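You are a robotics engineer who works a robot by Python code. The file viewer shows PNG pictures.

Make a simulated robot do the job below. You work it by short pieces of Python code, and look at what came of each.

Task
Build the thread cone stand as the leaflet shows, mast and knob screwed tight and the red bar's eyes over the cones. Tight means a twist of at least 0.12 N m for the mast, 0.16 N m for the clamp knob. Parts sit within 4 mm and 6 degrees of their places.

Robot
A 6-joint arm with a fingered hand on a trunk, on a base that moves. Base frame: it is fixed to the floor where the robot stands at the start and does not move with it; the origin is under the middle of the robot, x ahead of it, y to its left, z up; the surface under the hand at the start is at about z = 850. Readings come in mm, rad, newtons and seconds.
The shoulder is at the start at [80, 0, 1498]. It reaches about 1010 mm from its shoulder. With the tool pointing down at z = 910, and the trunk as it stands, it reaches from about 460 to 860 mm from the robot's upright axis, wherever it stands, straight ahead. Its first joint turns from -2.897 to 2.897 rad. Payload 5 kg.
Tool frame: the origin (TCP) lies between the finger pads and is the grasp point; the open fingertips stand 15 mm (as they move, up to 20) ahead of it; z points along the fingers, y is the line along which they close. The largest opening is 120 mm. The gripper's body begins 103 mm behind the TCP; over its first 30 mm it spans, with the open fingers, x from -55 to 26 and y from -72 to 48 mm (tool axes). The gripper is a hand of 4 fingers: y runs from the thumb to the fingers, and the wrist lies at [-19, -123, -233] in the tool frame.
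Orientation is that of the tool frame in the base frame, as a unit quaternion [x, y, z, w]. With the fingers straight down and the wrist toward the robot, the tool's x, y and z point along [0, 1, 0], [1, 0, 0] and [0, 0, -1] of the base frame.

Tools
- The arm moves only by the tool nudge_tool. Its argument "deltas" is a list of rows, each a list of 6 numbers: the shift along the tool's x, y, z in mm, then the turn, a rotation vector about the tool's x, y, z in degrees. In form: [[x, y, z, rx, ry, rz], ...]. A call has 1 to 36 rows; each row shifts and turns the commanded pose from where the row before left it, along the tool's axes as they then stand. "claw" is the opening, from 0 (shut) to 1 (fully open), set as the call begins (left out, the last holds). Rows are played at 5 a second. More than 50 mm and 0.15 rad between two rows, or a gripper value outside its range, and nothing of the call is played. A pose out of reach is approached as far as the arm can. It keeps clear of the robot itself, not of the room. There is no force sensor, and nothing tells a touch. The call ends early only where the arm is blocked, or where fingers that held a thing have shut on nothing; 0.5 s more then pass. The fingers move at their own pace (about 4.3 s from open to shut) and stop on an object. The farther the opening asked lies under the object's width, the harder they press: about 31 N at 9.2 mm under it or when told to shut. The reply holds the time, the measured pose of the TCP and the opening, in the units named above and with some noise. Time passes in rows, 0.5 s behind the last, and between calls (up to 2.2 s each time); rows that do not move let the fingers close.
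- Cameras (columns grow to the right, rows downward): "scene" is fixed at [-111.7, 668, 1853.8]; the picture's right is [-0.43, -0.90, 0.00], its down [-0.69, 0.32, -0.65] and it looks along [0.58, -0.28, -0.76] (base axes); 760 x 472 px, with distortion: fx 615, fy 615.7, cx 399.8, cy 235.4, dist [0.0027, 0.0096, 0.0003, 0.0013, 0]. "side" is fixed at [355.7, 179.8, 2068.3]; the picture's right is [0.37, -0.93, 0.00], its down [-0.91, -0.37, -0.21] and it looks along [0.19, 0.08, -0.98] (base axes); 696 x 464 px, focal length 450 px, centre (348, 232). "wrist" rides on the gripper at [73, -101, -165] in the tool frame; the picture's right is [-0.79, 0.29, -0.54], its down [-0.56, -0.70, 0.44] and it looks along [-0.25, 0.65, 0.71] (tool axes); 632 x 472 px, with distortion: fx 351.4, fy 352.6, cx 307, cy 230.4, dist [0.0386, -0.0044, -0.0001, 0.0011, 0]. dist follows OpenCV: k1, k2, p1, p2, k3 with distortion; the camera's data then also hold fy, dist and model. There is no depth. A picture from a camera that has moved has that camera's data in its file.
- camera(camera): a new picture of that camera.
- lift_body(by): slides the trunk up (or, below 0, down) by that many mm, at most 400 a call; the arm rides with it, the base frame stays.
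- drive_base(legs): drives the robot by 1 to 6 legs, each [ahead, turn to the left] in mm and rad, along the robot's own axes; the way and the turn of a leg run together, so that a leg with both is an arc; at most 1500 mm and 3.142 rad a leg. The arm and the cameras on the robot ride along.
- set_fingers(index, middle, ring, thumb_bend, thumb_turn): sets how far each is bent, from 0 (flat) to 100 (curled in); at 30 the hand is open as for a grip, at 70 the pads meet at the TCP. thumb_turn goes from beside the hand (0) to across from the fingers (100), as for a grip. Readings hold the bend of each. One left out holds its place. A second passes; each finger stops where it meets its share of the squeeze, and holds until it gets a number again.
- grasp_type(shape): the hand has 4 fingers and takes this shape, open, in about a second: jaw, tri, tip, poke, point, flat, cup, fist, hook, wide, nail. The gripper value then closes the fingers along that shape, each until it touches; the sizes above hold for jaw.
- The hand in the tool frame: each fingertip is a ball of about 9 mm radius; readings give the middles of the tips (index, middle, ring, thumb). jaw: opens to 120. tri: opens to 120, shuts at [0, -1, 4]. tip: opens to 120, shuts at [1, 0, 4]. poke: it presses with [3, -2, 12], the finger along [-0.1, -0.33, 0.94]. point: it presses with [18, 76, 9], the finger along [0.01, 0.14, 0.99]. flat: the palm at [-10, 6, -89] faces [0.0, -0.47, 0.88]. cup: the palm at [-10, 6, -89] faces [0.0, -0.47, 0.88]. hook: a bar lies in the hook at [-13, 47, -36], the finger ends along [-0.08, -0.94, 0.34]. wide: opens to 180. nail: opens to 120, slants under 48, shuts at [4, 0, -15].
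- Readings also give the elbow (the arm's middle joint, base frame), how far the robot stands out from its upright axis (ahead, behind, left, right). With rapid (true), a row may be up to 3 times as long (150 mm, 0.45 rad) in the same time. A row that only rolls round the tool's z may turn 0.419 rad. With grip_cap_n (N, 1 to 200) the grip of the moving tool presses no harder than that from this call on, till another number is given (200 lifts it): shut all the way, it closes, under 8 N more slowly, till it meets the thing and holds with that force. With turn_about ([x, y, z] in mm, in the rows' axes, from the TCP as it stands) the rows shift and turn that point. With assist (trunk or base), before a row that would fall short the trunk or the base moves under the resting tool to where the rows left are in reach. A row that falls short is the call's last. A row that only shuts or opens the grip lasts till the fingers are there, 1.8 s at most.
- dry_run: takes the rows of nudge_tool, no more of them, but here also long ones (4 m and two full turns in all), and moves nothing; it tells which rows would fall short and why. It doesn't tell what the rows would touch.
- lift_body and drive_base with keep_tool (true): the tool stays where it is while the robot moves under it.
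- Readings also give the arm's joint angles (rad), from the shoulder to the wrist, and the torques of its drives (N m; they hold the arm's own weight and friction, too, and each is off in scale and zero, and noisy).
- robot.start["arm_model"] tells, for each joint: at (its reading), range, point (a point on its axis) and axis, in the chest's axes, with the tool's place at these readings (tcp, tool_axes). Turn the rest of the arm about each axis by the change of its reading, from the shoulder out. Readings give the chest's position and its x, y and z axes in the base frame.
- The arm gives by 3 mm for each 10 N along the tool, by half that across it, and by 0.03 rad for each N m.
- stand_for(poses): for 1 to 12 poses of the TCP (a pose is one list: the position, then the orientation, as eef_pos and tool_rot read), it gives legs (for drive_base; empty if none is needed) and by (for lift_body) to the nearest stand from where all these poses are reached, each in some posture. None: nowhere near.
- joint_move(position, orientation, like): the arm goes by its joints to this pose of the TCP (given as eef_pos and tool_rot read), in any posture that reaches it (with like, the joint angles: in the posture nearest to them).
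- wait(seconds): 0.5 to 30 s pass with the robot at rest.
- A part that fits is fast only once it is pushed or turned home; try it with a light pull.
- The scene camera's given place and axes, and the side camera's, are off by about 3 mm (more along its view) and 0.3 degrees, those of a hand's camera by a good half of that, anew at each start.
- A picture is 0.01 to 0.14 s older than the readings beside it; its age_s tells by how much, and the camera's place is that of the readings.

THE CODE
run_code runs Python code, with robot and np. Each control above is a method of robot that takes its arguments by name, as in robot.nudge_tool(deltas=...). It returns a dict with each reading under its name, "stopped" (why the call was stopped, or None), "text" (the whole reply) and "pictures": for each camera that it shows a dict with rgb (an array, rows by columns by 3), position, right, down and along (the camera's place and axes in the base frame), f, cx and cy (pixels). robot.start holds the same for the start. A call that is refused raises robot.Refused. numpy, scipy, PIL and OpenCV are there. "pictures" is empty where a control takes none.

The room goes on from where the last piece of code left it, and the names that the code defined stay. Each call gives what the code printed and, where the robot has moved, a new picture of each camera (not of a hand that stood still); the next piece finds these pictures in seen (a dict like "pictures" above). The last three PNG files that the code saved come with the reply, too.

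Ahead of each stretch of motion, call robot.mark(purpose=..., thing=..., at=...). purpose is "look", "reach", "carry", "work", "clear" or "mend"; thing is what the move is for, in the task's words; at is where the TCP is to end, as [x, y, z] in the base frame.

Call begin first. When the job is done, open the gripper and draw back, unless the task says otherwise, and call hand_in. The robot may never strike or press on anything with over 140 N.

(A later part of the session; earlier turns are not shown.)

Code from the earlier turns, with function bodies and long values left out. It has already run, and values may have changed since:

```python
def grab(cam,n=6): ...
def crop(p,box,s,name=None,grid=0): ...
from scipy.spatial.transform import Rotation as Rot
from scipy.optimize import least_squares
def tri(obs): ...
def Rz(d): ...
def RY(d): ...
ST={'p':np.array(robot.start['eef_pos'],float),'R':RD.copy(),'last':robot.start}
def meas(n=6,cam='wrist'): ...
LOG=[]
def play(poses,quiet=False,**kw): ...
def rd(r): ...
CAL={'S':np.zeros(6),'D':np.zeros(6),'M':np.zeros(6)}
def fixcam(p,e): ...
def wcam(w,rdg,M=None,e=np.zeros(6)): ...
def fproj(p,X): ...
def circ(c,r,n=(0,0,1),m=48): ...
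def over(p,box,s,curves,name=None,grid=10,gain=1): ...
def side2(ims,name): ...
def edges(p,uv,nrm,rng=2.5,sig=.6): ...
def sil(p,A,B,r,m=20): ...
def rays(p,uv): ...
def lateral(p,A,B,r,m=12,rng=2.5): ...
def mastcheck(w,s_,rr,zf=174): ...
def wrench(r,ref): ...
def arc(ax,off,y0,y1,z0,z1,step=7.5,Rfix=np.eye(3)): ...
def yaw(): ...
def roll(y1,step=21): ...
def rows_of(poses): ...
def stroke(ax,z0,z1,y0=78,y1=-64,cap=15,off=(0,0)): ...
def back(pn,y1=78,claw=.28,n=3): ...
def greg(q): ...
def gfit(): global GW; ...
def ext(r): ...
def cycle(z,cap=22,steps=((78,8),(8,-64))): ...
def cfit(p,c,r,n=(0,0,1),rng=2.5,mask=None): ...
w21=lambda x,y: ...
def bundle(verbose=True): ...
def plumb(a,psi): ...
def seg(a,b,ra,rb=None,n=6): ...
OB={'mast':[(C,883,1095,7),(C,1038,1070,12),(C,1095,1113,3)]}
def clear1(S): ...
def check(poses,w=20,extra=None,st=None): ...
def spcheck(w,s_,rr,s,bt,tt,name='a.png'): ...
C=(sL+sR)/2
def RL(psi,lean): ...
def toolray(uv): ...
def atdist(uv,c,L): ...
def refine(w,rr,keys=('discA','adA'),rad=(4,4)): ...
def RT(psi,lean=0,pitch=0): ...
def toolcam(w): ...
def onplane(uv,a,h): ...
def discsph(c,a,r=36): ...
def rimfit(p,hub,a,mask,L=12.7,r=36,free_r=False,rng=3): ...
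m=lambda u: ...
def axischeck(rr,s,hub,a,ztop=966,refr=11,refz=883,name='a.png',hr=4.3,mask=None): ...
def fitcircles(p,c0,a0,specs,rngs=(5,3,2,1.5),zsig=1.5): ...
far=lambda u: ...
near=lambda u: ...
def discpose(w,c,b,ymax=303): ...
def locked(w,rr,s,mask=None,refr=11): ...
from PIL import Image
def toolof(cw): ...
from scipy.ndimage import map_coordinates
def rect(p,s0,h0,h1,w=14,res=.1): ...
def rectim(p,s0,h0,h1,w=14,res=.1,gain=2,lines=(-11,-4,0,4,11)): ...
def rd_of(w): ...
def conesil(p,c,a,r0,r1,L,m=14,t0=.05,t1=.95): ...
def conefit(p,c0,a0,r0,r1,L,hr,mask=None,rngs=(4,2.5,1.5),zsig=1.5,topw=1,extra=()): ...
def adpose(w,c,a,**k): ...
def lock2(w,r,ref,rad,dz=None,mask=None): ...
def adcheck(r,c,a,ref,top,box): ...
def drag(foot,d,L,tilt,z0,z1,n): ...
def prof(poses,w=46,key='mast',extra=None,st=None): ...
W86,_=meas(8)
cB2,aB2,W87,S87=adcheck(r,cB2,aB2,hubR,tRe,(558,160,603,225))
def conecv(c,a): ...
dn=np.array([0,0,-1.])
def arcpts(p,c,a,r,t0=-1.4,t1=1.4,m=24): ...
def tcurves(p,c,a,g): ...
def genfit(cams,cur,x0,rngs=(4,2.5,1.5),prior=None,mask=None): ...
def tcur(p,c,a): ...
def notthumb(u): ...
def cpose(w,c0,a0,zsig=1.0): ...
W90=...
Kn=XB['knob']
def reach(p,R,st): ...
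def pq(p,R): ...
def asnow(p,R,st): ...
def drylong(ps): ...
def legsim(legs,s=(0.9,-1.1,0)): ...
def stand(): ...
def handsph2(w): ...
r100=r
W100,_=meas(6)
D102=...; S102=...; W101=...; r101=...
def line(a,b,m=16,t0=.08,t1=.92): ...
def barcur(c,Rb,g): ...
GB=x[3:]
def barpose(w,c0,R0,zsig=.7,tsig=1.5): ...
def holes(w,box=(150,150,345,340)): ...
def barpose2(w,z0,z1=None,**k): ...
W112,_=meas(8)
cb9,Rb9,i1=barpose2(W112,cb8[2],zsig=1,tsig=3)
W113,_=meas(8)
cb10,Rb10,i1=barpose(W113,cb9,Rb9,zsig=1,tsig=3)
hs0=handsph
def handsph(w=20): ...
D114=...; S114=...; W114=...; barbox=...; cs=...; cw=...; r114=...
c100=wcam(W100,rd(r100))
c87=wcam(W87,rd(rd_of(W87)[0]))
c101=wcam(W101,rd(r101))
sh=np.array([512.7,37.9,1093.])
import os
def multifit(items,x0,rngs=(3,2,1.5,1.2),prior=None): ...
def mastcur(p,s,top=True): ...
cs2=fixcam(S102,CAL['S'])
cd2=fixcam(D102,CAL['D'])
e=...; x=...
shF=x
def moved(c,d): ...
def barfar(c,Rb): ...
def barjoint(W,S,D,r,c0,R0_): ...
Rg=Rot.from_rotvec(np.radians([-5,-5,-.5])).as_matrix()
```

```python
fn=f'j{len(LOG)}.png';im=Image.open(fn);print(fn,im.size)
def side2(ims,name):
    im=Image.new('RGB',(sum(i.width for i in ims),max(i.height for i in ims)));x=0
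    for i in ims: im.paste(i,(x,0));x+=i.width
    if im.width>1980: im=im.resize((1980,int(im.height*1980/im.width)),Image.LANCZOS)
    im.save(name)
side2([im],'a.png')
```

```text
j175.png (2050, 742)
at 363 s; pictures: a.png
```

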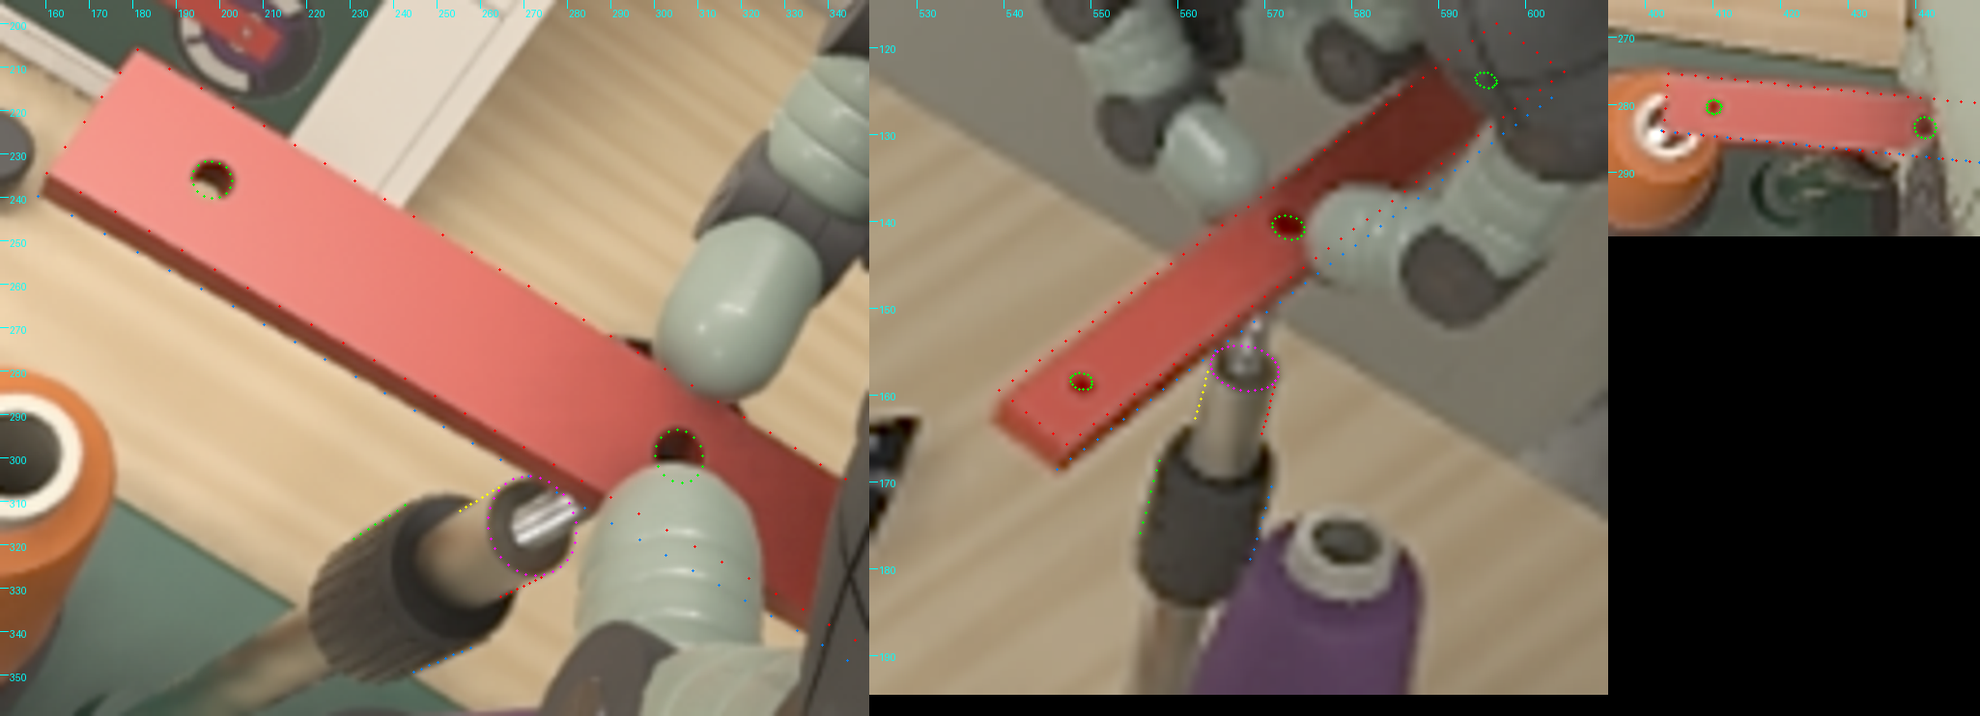

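```python
for rl in (-13,-17,-21):
    Rg=Rot.from_rotvec(np.radians([rl,-3,-1])).as_matrix()
    ct,Rt,cB_,RB_=barjoint(W114,S114,D114,r114,np.array([4.8,-3.6,-12.5]),Rg)
c_,R_,_=barpose(W114,ct,Rt,zsig=3,tsig=10)
c_,R_,_=barpose(W113,cb10,Rb10,zsig=3,tsig=10)
c_,R_,_=barpose(W112,cb9,Rb9,zsig=3,tsig=10)
```

```text
tcp corr [ 1.14 -1.42 -1.92] res 0.2 underside hole - mast [ 0.49 -0.83 31.16] down [ 0.13 -0.01 -0.99] azimuth 16.178636628546002
in tool [  4.84  -3.4  -12.71] [-9.15 -2.76 -0.99]
tcp corr [ 1.12 -1.4  -1.88] res 0.21 underside hole - mast [ 0.47 -0.82 31.2 ] down [ 0.13 -0.01 -0.99] azimuth 16.175149384593738
in tool [  4.84  -3.4  -12.71] [-9.13 -2.79 -0.99]
tcp corr [ 1.13 -1.4  -1.9 ] res 0.21 underside hole - mast [ 0.49 -0.82 31.18] down [ 0.13 -0.01 -0.99] azimuth 16.18483645897396
in tool [  4.84  -3.39 -12.7 ] [-9.14 -2.76 -1.  ]
hole [  4.77  -3.21 -12.38] rot [-9.69 -2.05 -1.33] 0.11
hole [  4.55  -2.57 -13.9 ] rot [-3.03  0.18 -0.34] 0.16
hole [  4.57  -2.67 -13.94] rot [-2.33 -0.18 -0.26] 0.11
at 363 s; pictures: j175.png
```

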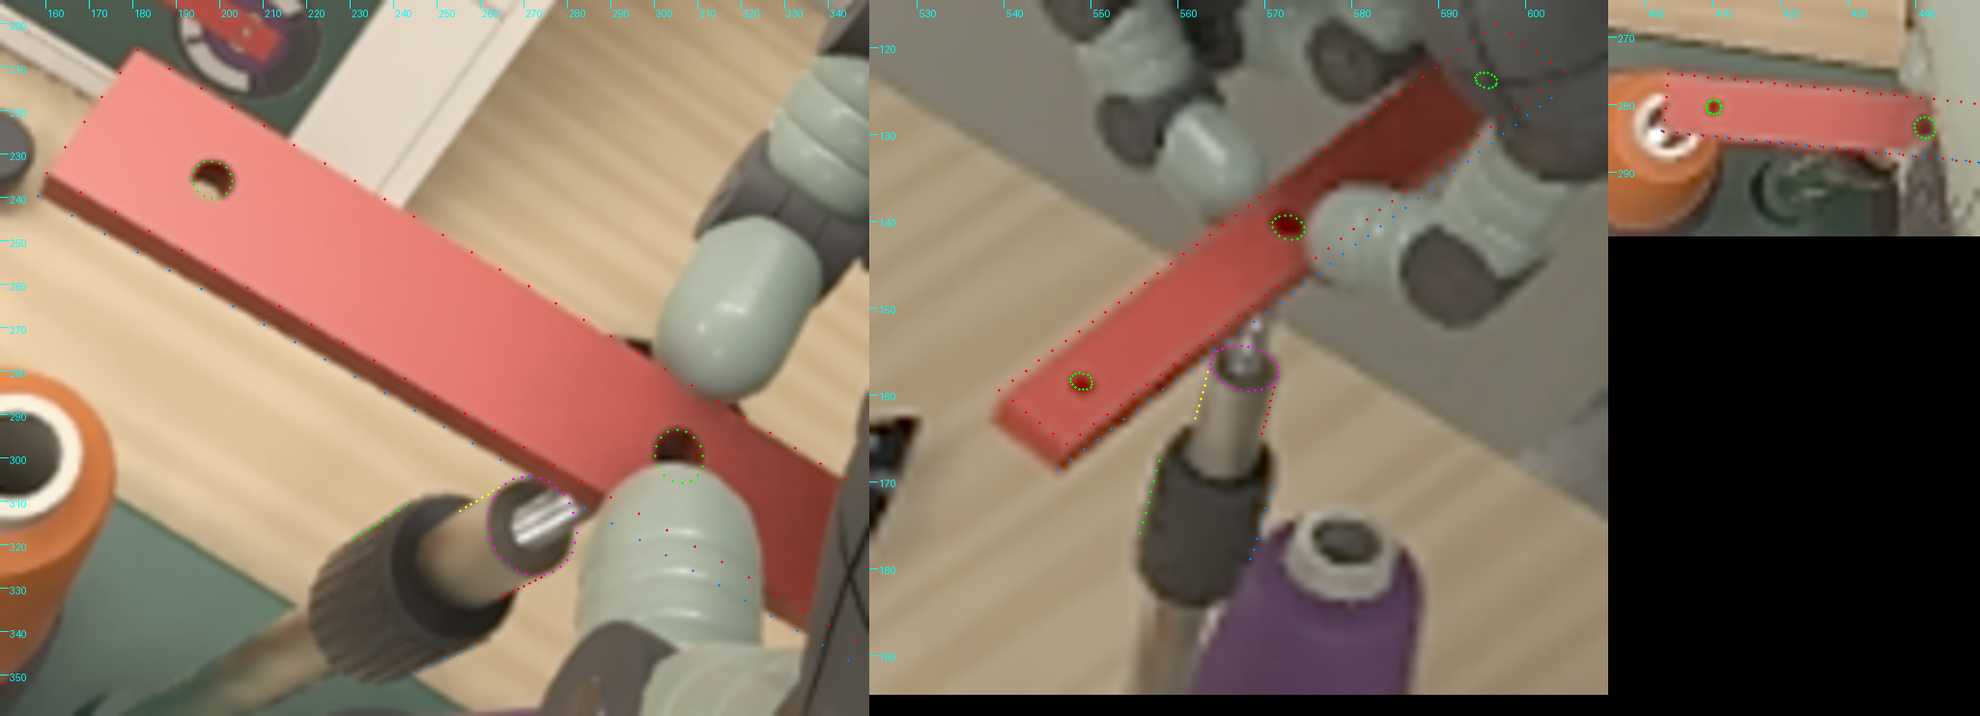

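```python
p0=ST['p'].copy();R0=ST['R'].copy();d=np.array([-.55,.7,0])
r=play([(p0+d*s-[0,0,z],R0) for s,z in ((.8,6),(1,11),(1,14.3),(1,17.3))]);e_=ext(r);print(e_);r115=r
W115,_=meas(6);S115=grab('scene',12);D115=grab('side',10)
ct,Rt,cB_,RB_=barjoint(W115,S115,D115,r115,ct,Rt)
```

```text
t 364.6 stop None pos [515.5, 33.9, 1103.5] err [ 0.23 -0.82 -0.87] rerr [ 0.02  0.05 -0.03] w 9.5
  tips [[4.4, 13.8, -13.0], [-11.8, -3.1, -67.8], [-32.8, -6.5, -76.3], [2.8, -18.6, -16.1]] bend [74.0, 100.0, 100.0, 48.0, 100.0]
  q [1.267, 0.576, 0.0, 1.733, 0.522, -1.888, -0.698] tq [0.14, 22.6, 0.62, 8.72, 1.11, 1.13, 0.23] chest [-62.2, 288.7, 1463.6] elbow [199.6, 166.5, 1143.4]
[-0.48  0.2   0.53  0.03  0.07 -0.  ]
tcp corr [ 1.04  0.08 -1.41] res 0.17 underside hole - mast [ 0.03  1.06 12.65] down [-0.14  0.06 -0.99] azimuth 20.8853802776448
in tool [  4.23  -2.25 -11.02] [ 4.38  5.8  -6.02]
at 365 s; pictures: scene, wrist, side, j176.png
```

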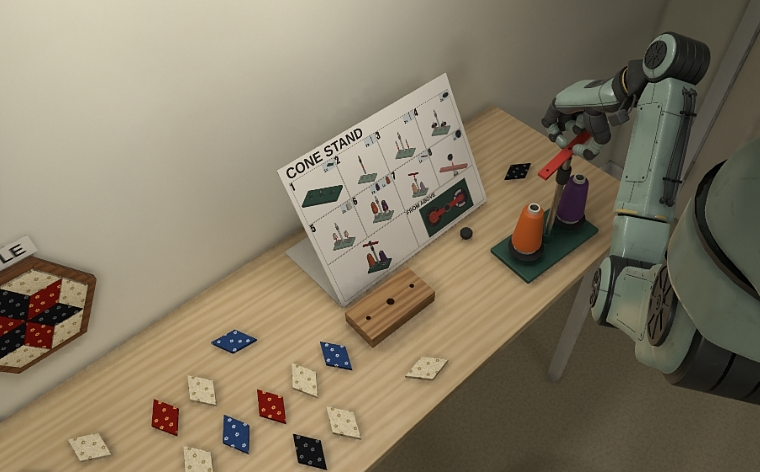

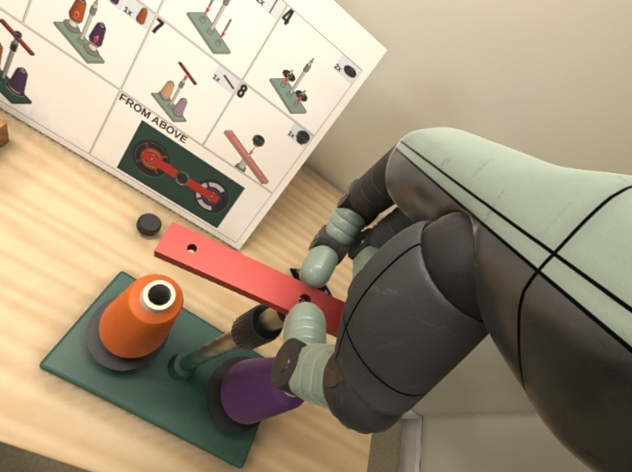

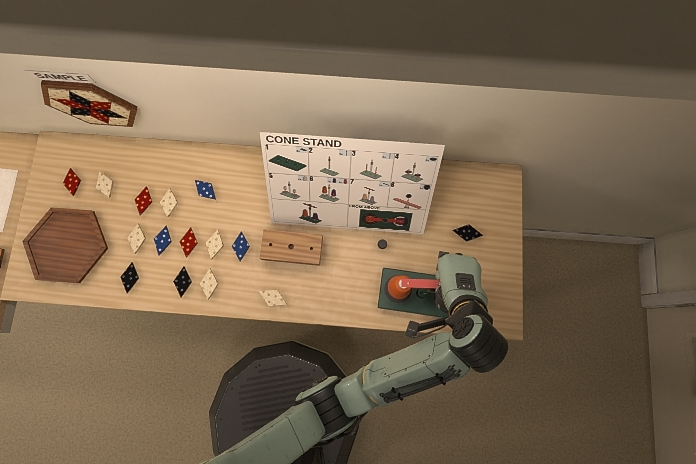

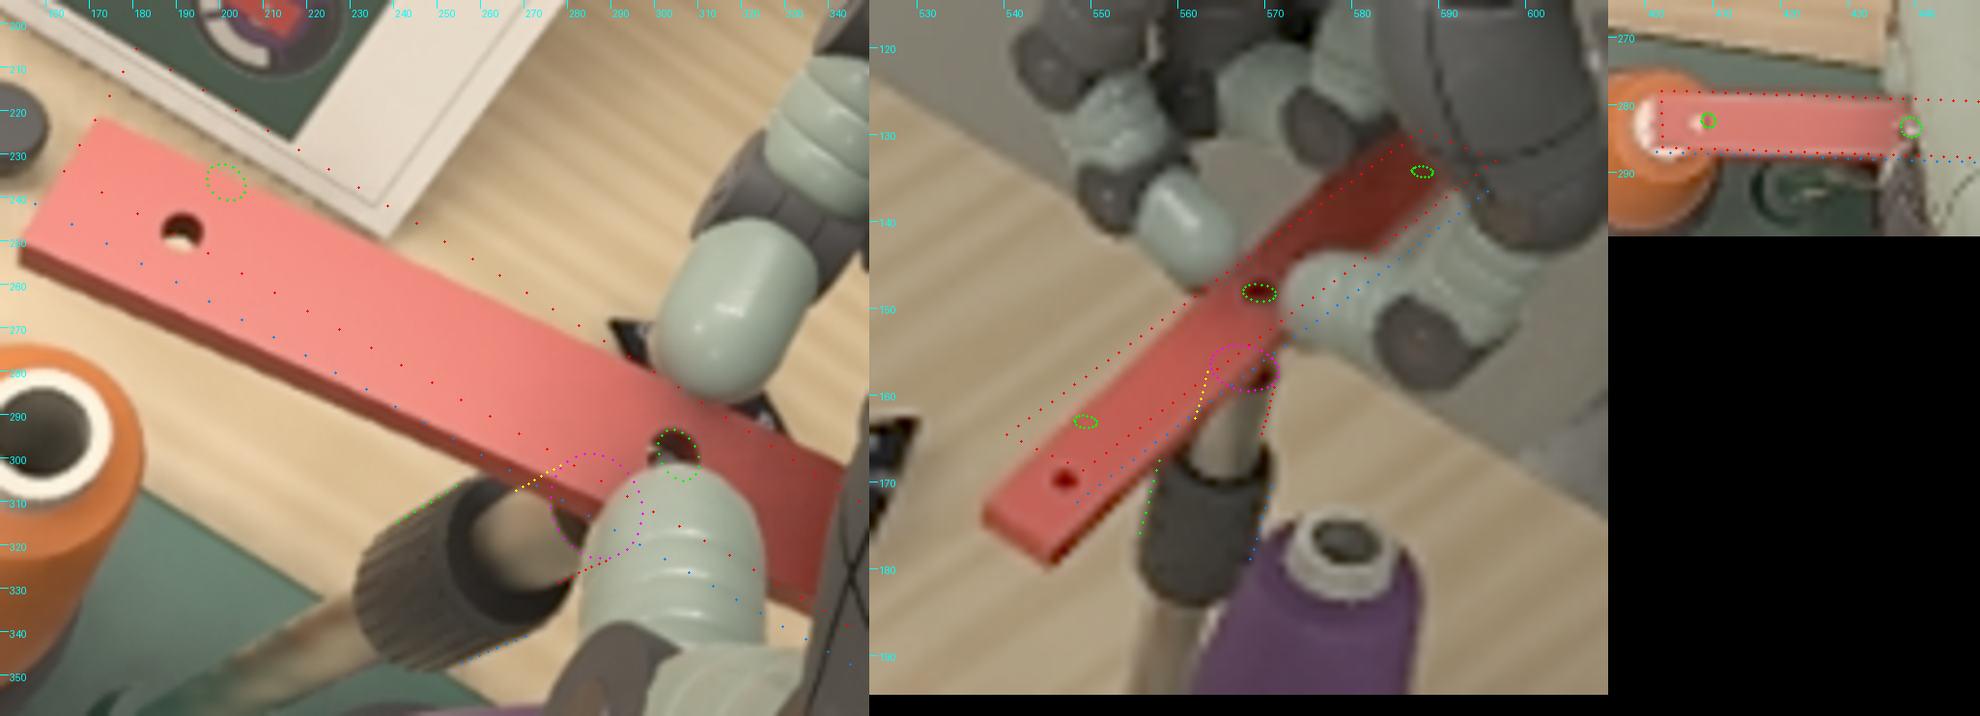

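```python
cs=fixcam(S115,CAL['S']);cd=fixcam(D115,CAL['D']);cw=moved(wcam(W115,rd(r115)),np.array([.6,-.3,-1.5]))
E_,e1=tri([(cw,(191.2,248)),(cs,(546.9,169.8)),(cd,(408.6,282.6))]);H_,e2=tri([(cw,(304.2,299.6)),(cs,(569.1,148.2)),(cd,(439,283.4))]);print(E_-shF,e1,H_-shF,e2,np.linalg.norm(E_-H_))
p,R=rd(r115);ex_=R.T@(E_-H_);ex_/=np.linalg.norm(ex_);ez_=np.array([0,.16,1.]);ey_=np.cross(ez_,ex_);ey_/=np.linalg.norm(ey_)
ct,Rt,cB_,RB_=barjoint(W115,S115,D115,r115,R.T@(H_-p-[.6,-.3,-1.5]),np.c_[ex_,ey_,np.cross(ex_,ey_)])
```

```text
[-20.56  60.87   9.89] [0.6, 0.4, 0.4] [ 0.76  0.91 20.  ] [0.7, 0.7, 0.2] 64.43857440018255
tcp corr [ 0.59  0.29 -0.91] res 0.18 underside hole - mast [ 0.83  0.42 13.55] down [ 0.14 -0.11 -0.98] azimuth 19.39340332497484
in tool [  4.93  -3.01 -11.35] [-7.94 -8.61 -4.38]
at 365 s; pictures: j176.png
```

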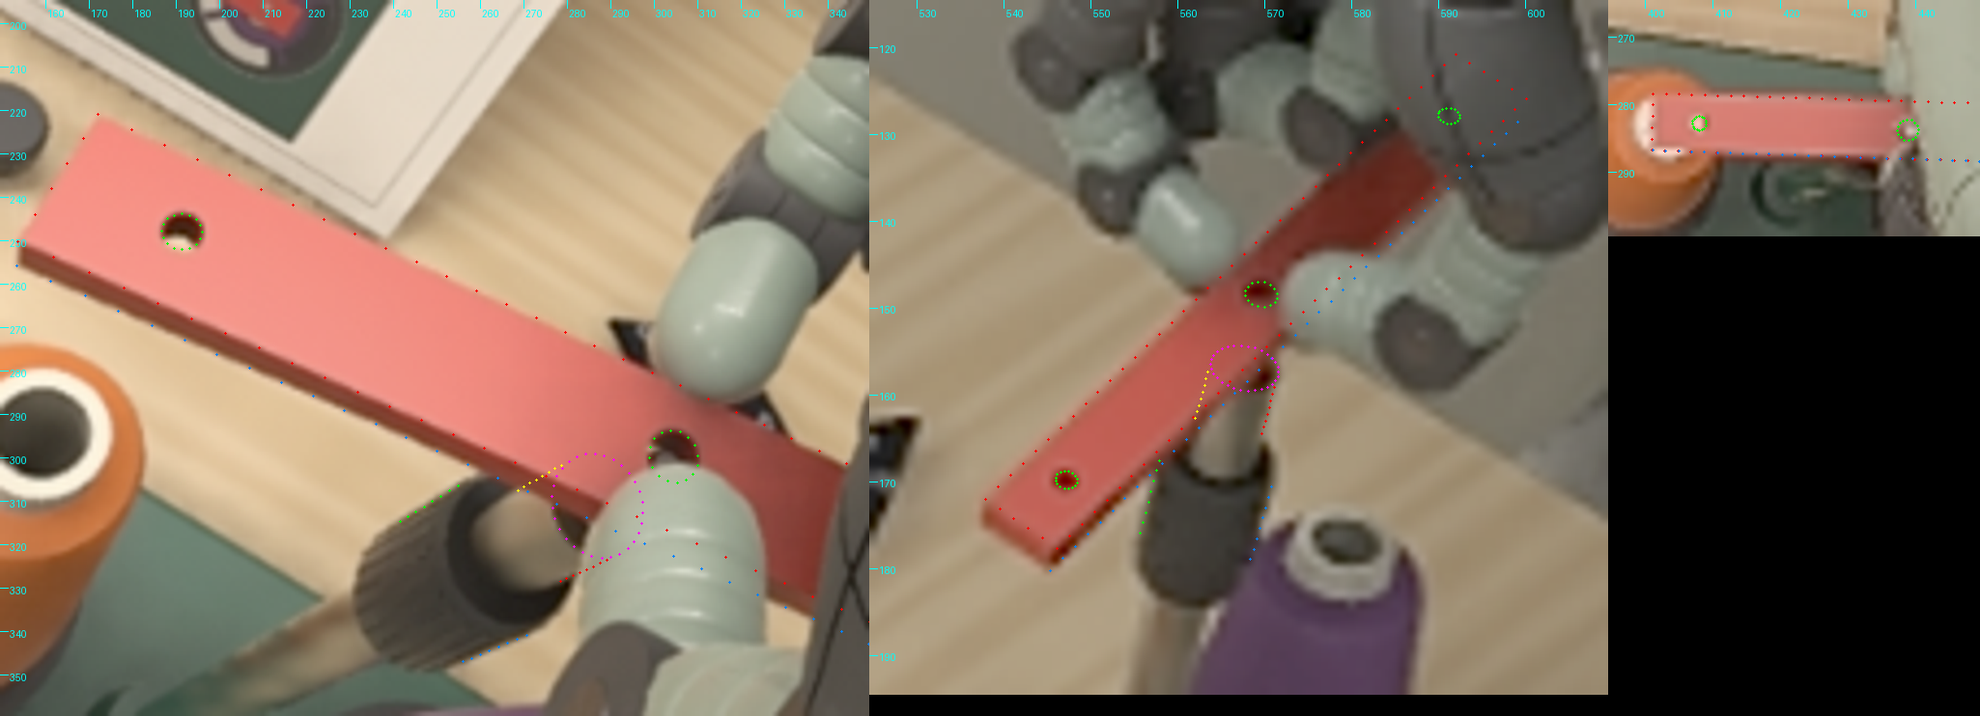

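```python
p0=ST['p'].copy();R0=ST['R'].copy();d=np.array([-.5,-.8,0])
r=play([(p0+d*s-[0,0,z],R0) for s,z in ((.7,2),(1,5),(1,9),(1,12.5),(1,14.5))]);e_=ext(r);print(e_);r116=r
W116,_=meas(6);S116=grab('scene',12);D116=grab('side',10)
side2([crop(W116,(150,185,350,350),4.5,grid=10),crop(S116,(525,115,610,195),9,grid=10),crop(D116,(395,265,445,300),6,grid=10)],'a.png')
```

```text
t 365.9 stop None pos [514.8, 33.5, 1089.9] err [ 0.03 -0.42  0.03] rerr [ 0.11 -0.02 -0.03] w 9.7
  tips [[4.9, 14.0, -12.7], [-11.8, -3.1, -67.8], [-32.8, -6.5, -76.3], [3.9, -18.6, -17.6]] bend [74.0, 100.0, 100.0, 48.0, 100.0]
  q [1.269, 0.557, 0.0, 1.717, 0.518, -1.861, -0.717] tq [-0.12, 21.71, 0.68, 7.94, 1.0, 0.72, 0.22] chest [-62.6, 288.7, 1463.7] elbow [190.3, 171.4, 1136.6]
[-0.2  -0.02  2.11  0.   -0.08 -0.05]
at 366 s; pictures: scene, wrist, side, a.png
```

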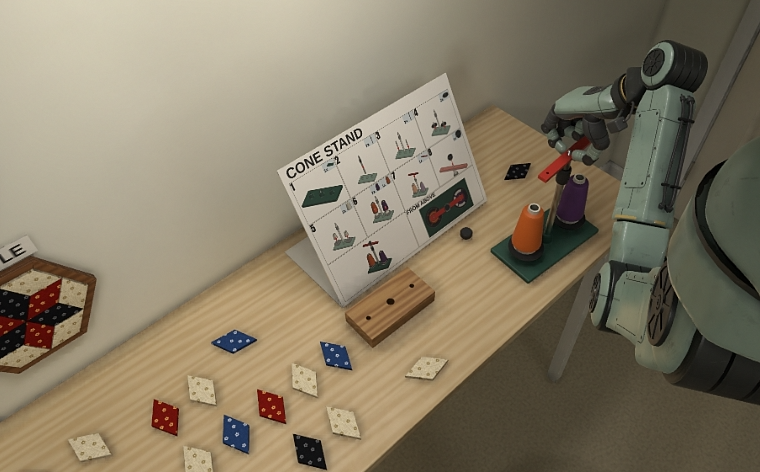

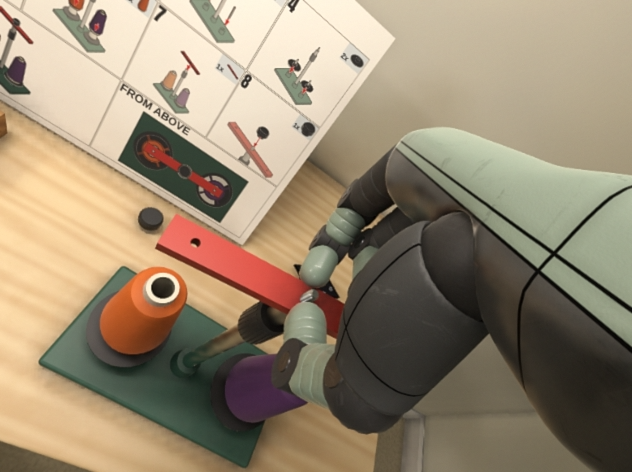

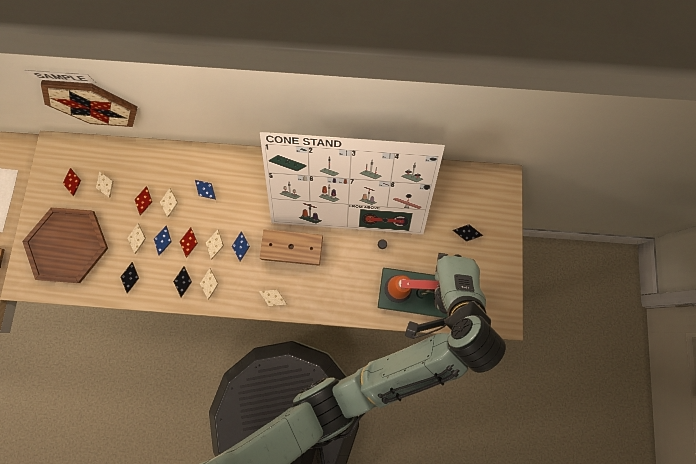

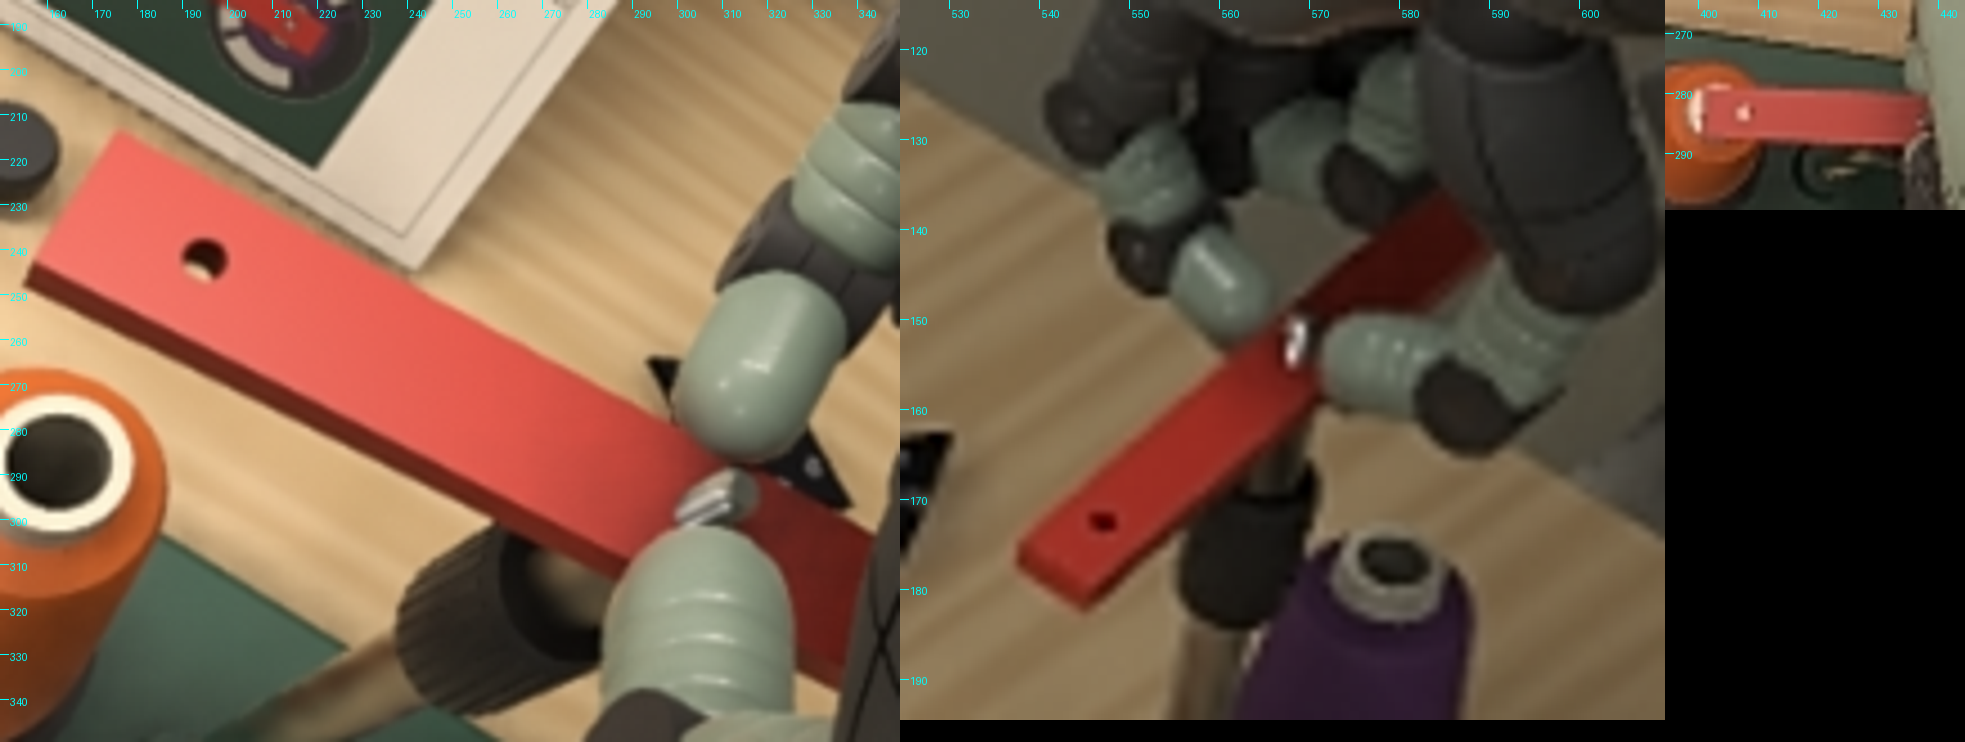

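```python
cs=fixcam(S116,CAL['S']);cd=fixcam(D116,CAL['D']);cw=moved(wcam(W116,rd(r116)),np.array([.6,0,-1.2]))
E_,e1=tri([(cw,(194.8,242.3)),(cs,(547,172.4)),(cd,(407.6,282.9))]);print(E_-shF,e1)
p,R=rd(r116);H_=shF+[0,0,8.3];ex_=R.T@(E_-H_);ex_/=np.linalg.norm(ex_);ez_=np.array([0,.06,1.]);ey_=np.cross(ez_,ex_);ey_/=np.linalg.norm(ey_)
ct,Rt,cB_,RB_=barjoint(W116,S116,D116,r116,R.T@(H_-p-[.6,0,-1.2]),np.c_[ex_,ey_,np.cross(ex_,ey_)])
# the base's long edges in the side camera
def basecur(x):
    Rb=RY(x[2]);c=np.array([x[0],x[1],863.5]);ex_,ey_=Rb[:,0],Rb[:,1]
    return [line(c+x[3]*ey_-107*ex_,c+x[3]*ey_+107*ex_,50,.04,.96),line(c-x[3]*ey_-107*ex_-[0,0,10],c-x[3]*ey_+107*ex_-[0,0,10],50,.04,.96)]
x,e=genfit([fixcam(D102,CAL['D'])],lambda p,x:basecur(x),[C[0],C[1],13.6,54],rngs=(1.5,1.2,1));print('base',x,e);psBase=x[2]
x,e=genfit([cw],lambda p,x:[c_[25:] for c_ in basecur(x)],[C[0],C[1],13.6,54],rngs=(2.5,1.5,1));print('base by wrist',x,e)
```

```text
[-21.78  61.25   4.7 ] [0.7, 0.5, 0.8]
tcp corr [ 0.71 -0.64 -0.5 ] res 0.18 underside hole - mast [-0.08 -0.65  0.89] down [ 0.09 -0.03 -1.  ] azimuth 19.02686796038033
in tool [  4.61  -3.06 -11.96] [-6.55 -3.55 -3.79]
numpy/_core/fromnumeric.py:3860: RuntimeWarning: Mean of empty slice.
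  return _methods._mean(a, axis=axis, dtype=dtype,
numpy/_core/_methods.py:144: RuntimeWarning: invalid value encountered in scalar divide
  ret = ret.dtype.type(ret / rcount)
base [-9451.61 41224.62    13.86    55.37] nan
base by wrist [529.42 -32.8   13.84  53.7 ] 0.07758376512764986
at 366 s; pictures: j177.png
```

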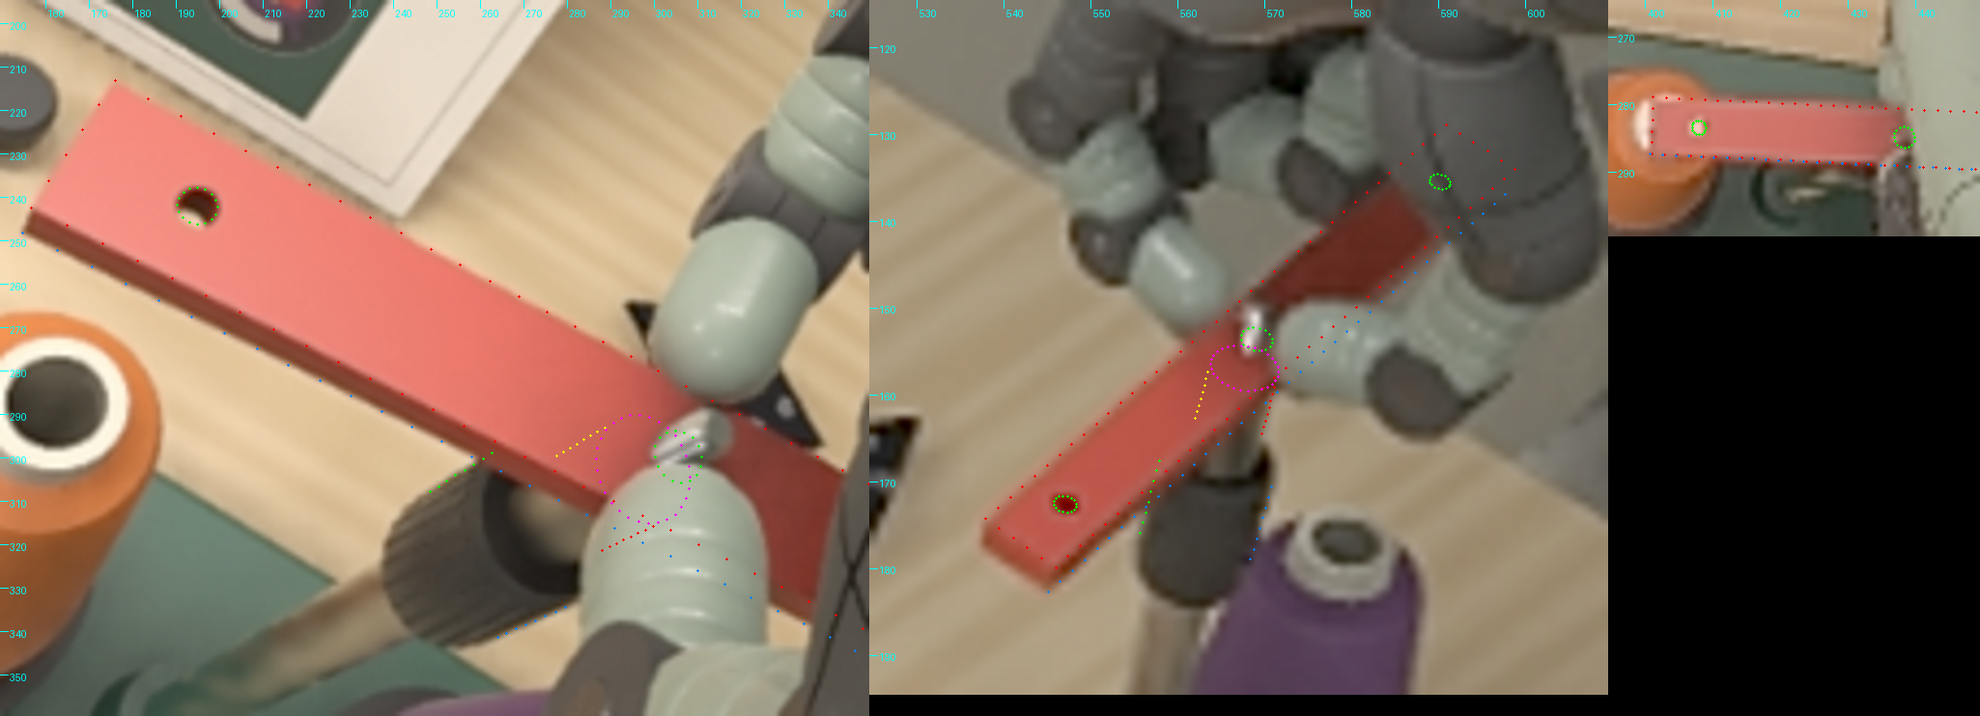

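```python
psBase=13.85
p0=ST['p'].copy();R0=ST['R'].copy();ax0=p0+R0@ct
P=[(ax0+Rz(-a)@(p0-ax0),Rz(-a)@R0) for a in (1.2,2.6,3.5)]
r=play(P);print(ext(r))
def barhead(guess):
    S=grab('scene',12);D=grab('side',12);cs=fixcam(S,CAL['S']);cd=fixcam(D,CAL['D'])
    bp=lambda x:(shF+[x[0],x[1],7.9+x[2]],RY(x[3])@Rot.from_rotvec(np.radians([x[4],x[5],0])).as_matrix())
    best=None
    for g in np.arange(guess-25,guess+25,.5):
        u=fproj(cd,np.vstack([shF+[0,0,8]+RY(g)@[a,b,0] for a in np.arange(30,78,3) for b in(-7,-4,0,4,7)]));I=D['rgb'].astype(float)
        v=[map_coordinates(I[...,k],[u[:,1],u[:,0]],order=1) for k in range(3)];sc=((v[0]-v[1])-1.5*np.abs(v[1]-v[2])).mean()
        if best is None or sc>best[0]:best=(sc,g)
    x,e=multifit([(lambda x:cs,lambda p,x:barfar(*bp(x))[1:],None,1,.6),(lambda x:cd,lambda p,x:barfar(*bp(x))[1:],None,1,.6)],[0,0,0,best[1],0,0],prior=lambda x:np.r_[x[:3]/.7,x[4]/3,x[5]/6])
    print('bar heading - base',round(x[3]-psBase,2),'coarse',best[1]-psBase,x,round(e,2));cv=barbox(*bp(x))
    side2([over(cs,(525,115,615,200),9,cv,gain=1.5),over(cd,(385,260,485,320),10,cv,gain=1.4)],'h.png');return x[3],S,D
hb,_,_=barhead(16)
if abs(hb-psBase-1.5)<2:
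    robot.mark(purpose='clear',thing='red bar',at=(ST['p']+[0,0,45]).round().tolist())
    r=play([(ST['p']+[0,0,z],ST['R']) for z in (.4,.8,1.2)],claw=.25,grip_cap_n=20);print(ext(r))
    hb,S117,D117=barhead(16)
```

```text
t 366.8 stop None pos [514.9, 33.1, 1089.8] err [ 0.37 -0.6  -0.07] rerr [0.2  0.14 0.13] w 10.3
  tips [[5.0, 12.7, -14.1], [-11.8, -3.1, -67.8], [-32.8, -6.5, -76.3], [2.8, -18.6, -16.1]] bend [74.0, 100.0, 100.0, 48.0, 100.0]
  q [1.264, 0.546, 0.0, 1.738, 0.49, -1.847, -0.667] tq [-0.53, 20.28, 0.61, 8.22, 0.99, 0.82, 0.3] chest [-62.6, 288.6, 1463.6] elbow [190.9, 171.7, 1134.6]
[-0.23 -1.08  3.1   0.14  0.06  0.12]
bar heading - base 1.5 coarse 2.1500000000000004 [ 0.02 -0.7  -0.05 15.35 -0.02 -1.04] 0.11
t 368.7 stop None pos [515.2, 33.5, 1089.4] err [ 0.67 -0.2  -1.67] rerr [0.2  0.14 0.13] w 30.6
  tips [[4.1, 23.5, -14.9], [-12.6, -3.7, -54.9], [-33.1, -8.5, -65.0], [2.7, -24.7, -16.8]] bend [71.0, 93.0, 95.0, 48.0, 100.0]
  q [1.264, 0.545, 0.0, 1.738, 0.49, -1.847, -0.665] tq [0.05, 22.78, 0.63, 9.07, 1.16, 0.94, 0.3] chest [-62.2, 288.6, 1463.6] elbow [190.9, 171.7, 1134.6]
[ 0.3  -0.24 -0.68  0.03 -0.02  0.03]
bar heading - base 0.22 coarse 0.6500000000000004 [ 0.12 -0.61 -0.04 14.07  0.08 -0.77] 0.1
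at 369 s; pictures: scene, wrist, side, h.png
```

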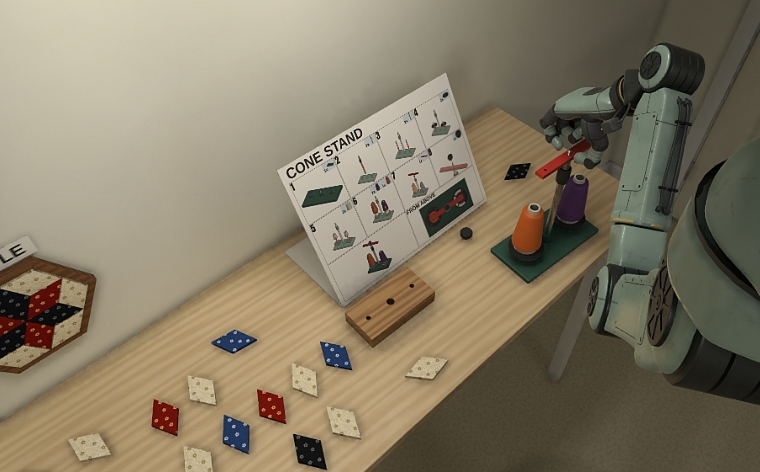

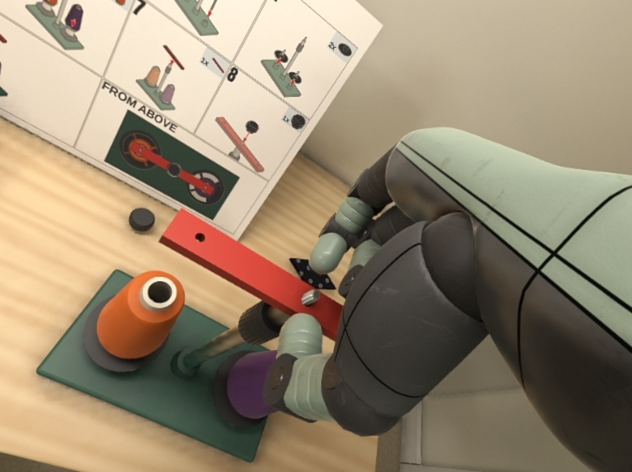

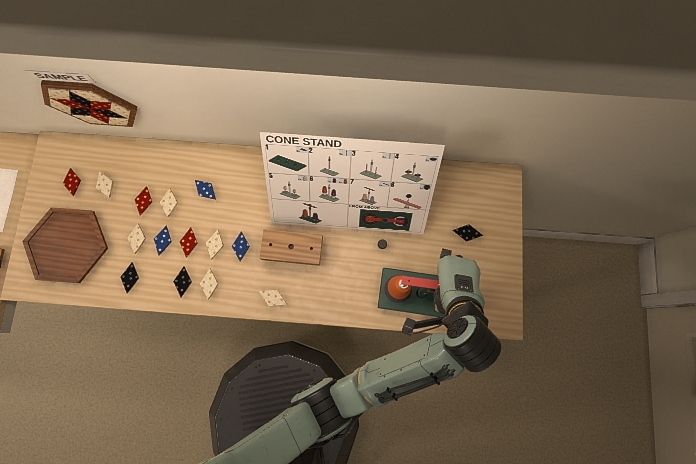

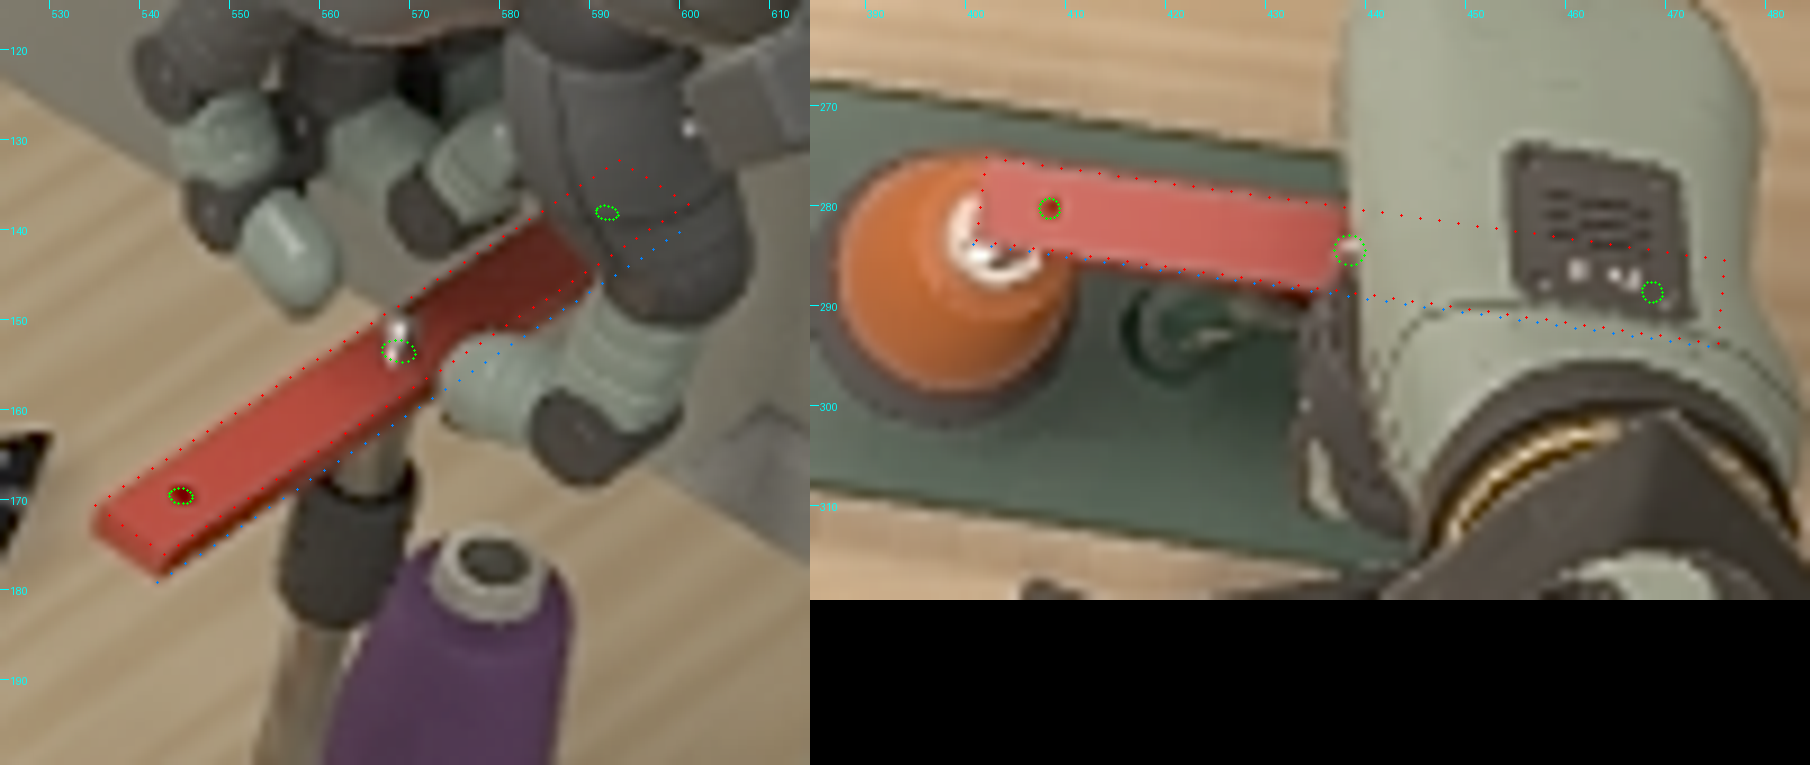

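```python
W117,_=meas(8);r117=ST['last']
ub=RY(psBase)[:,0]
OB['bar']=[(shF+ub*s,1093,1101,12) for s in np.arange(-72,73,12)]
handsph=hs0
def handsph2(w):
    H=hs0(w);h=w/2+9
    return np.vstack([H]+[[x,34+h*.6,-38,12] for x in (17,-11)])
handsph=handsph2
st=(*stand()[:3],1555)
for psi in (-20,-35,-50,-65):
    print(psi,end=' ');check([(Kn+[0,0,z],RT(psi,0,2)) for z in (150,80,30,1)],w=36,st=st)
p=shF+[0,0,28]
print([(y,round(float(reach(p,RT(y,0,2),st)[0][5]),2),round(float(reach(p,RT(y,0,2),st)[0][3]),2)) for y in range(-150,120,10) if reach(p,RT(y,0,2),st)[1]<1])
cams=[]
for k in ('W72','W81','W93','W88','W87','W117'):
    w=globals()[k];rr,b=rd_of(w);cams.append(wcam(w,rd(rr)))
side2([rectim(c,Kn,-32,22,20,.125,2.0,(-12.3,0,12.3)) for c in cams],'a.png')
crop(W90,(25,25,125,135),8,'b.png')
```

```text
-20 n 4 ik 0.0 [ 0.82  0.27  0.    1.19 -0.08 -0.78  0.12] {'mast': (92.1, 2), 'coneL': (32.1, 3), 'coneR': (132.1, 3), 'bar': (30.3, 2), 'leaflet': (4.4, 3), 'wall': (199.9, 3)}
-35 n 4 ik 0.0 [ 0.75  0.28  0.    1.18 -0.35 -0.85  0.57] {'mast': (94.5, 1), 'coneL': (42.2, 3), 'coneR': (127.4, 3), 'bar': (47.5, 1), 'leaflet': (7.0, 3), 'wall': (205.8, 0)}
-50 n 4 ik 0.0 [ 0.69  0.32  0.    1.11 -0.54 -0.97  0.95] {'mast': (88.7, 1), 'coneL': (44.3, 3), 'coneR': (125.9, 3), 'bar': (54.6, 1), 'leaflet': (11.0, 3), 'wall': (209.6, 3)}
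-65 n 4 ik 0.0 [ 0.64  0.4   0.    1.   -0.66 -1.11  1.27] {'mast': (86.8, 1), 'coneL': (39.5, 3), 'coneR': (127.9, 3), 'bar': (53.4, 0), 'leaflet': (16.7, 3), 'wall': (174.6, 3)}
[(-110, -1.97, 1.53), (-100, -1.9, 1.62), (-90, -1.82, 1.7), (-80, -1.74, 1.77), (-70, -1.67, 1.83), (-60, -1.61, 1.87), (-50, -1.57, 1.9), (-40, -1.54, 1.91), (-30, -1.53, 1.9), (-20, -1.54, 1.88), (-10, -1.56, 1.84), (0, -1.61, 1.79), (10, -1.66, 1.72), (20, -1.72, 1.64), (30, -1.78, 1.55), (40, -1.85, 1.46), (50, -1.92, 1.35), (60, -1.98, 1.24)]
left of the strip is + [-0.2   0.98  0.  ]
left of the strip is + [-0.19  0.98  0.  ]
left of the strip is + [-0.16  0.99  0.  ]
left of the strip is + [-0.72  0.69  0.  ]
left of the strip is + [-0.73  0.68  0.  ]
left of the strip is + [-0.45  0.89  0.  ]
at 369 s; pictures: a.png, b.png
```

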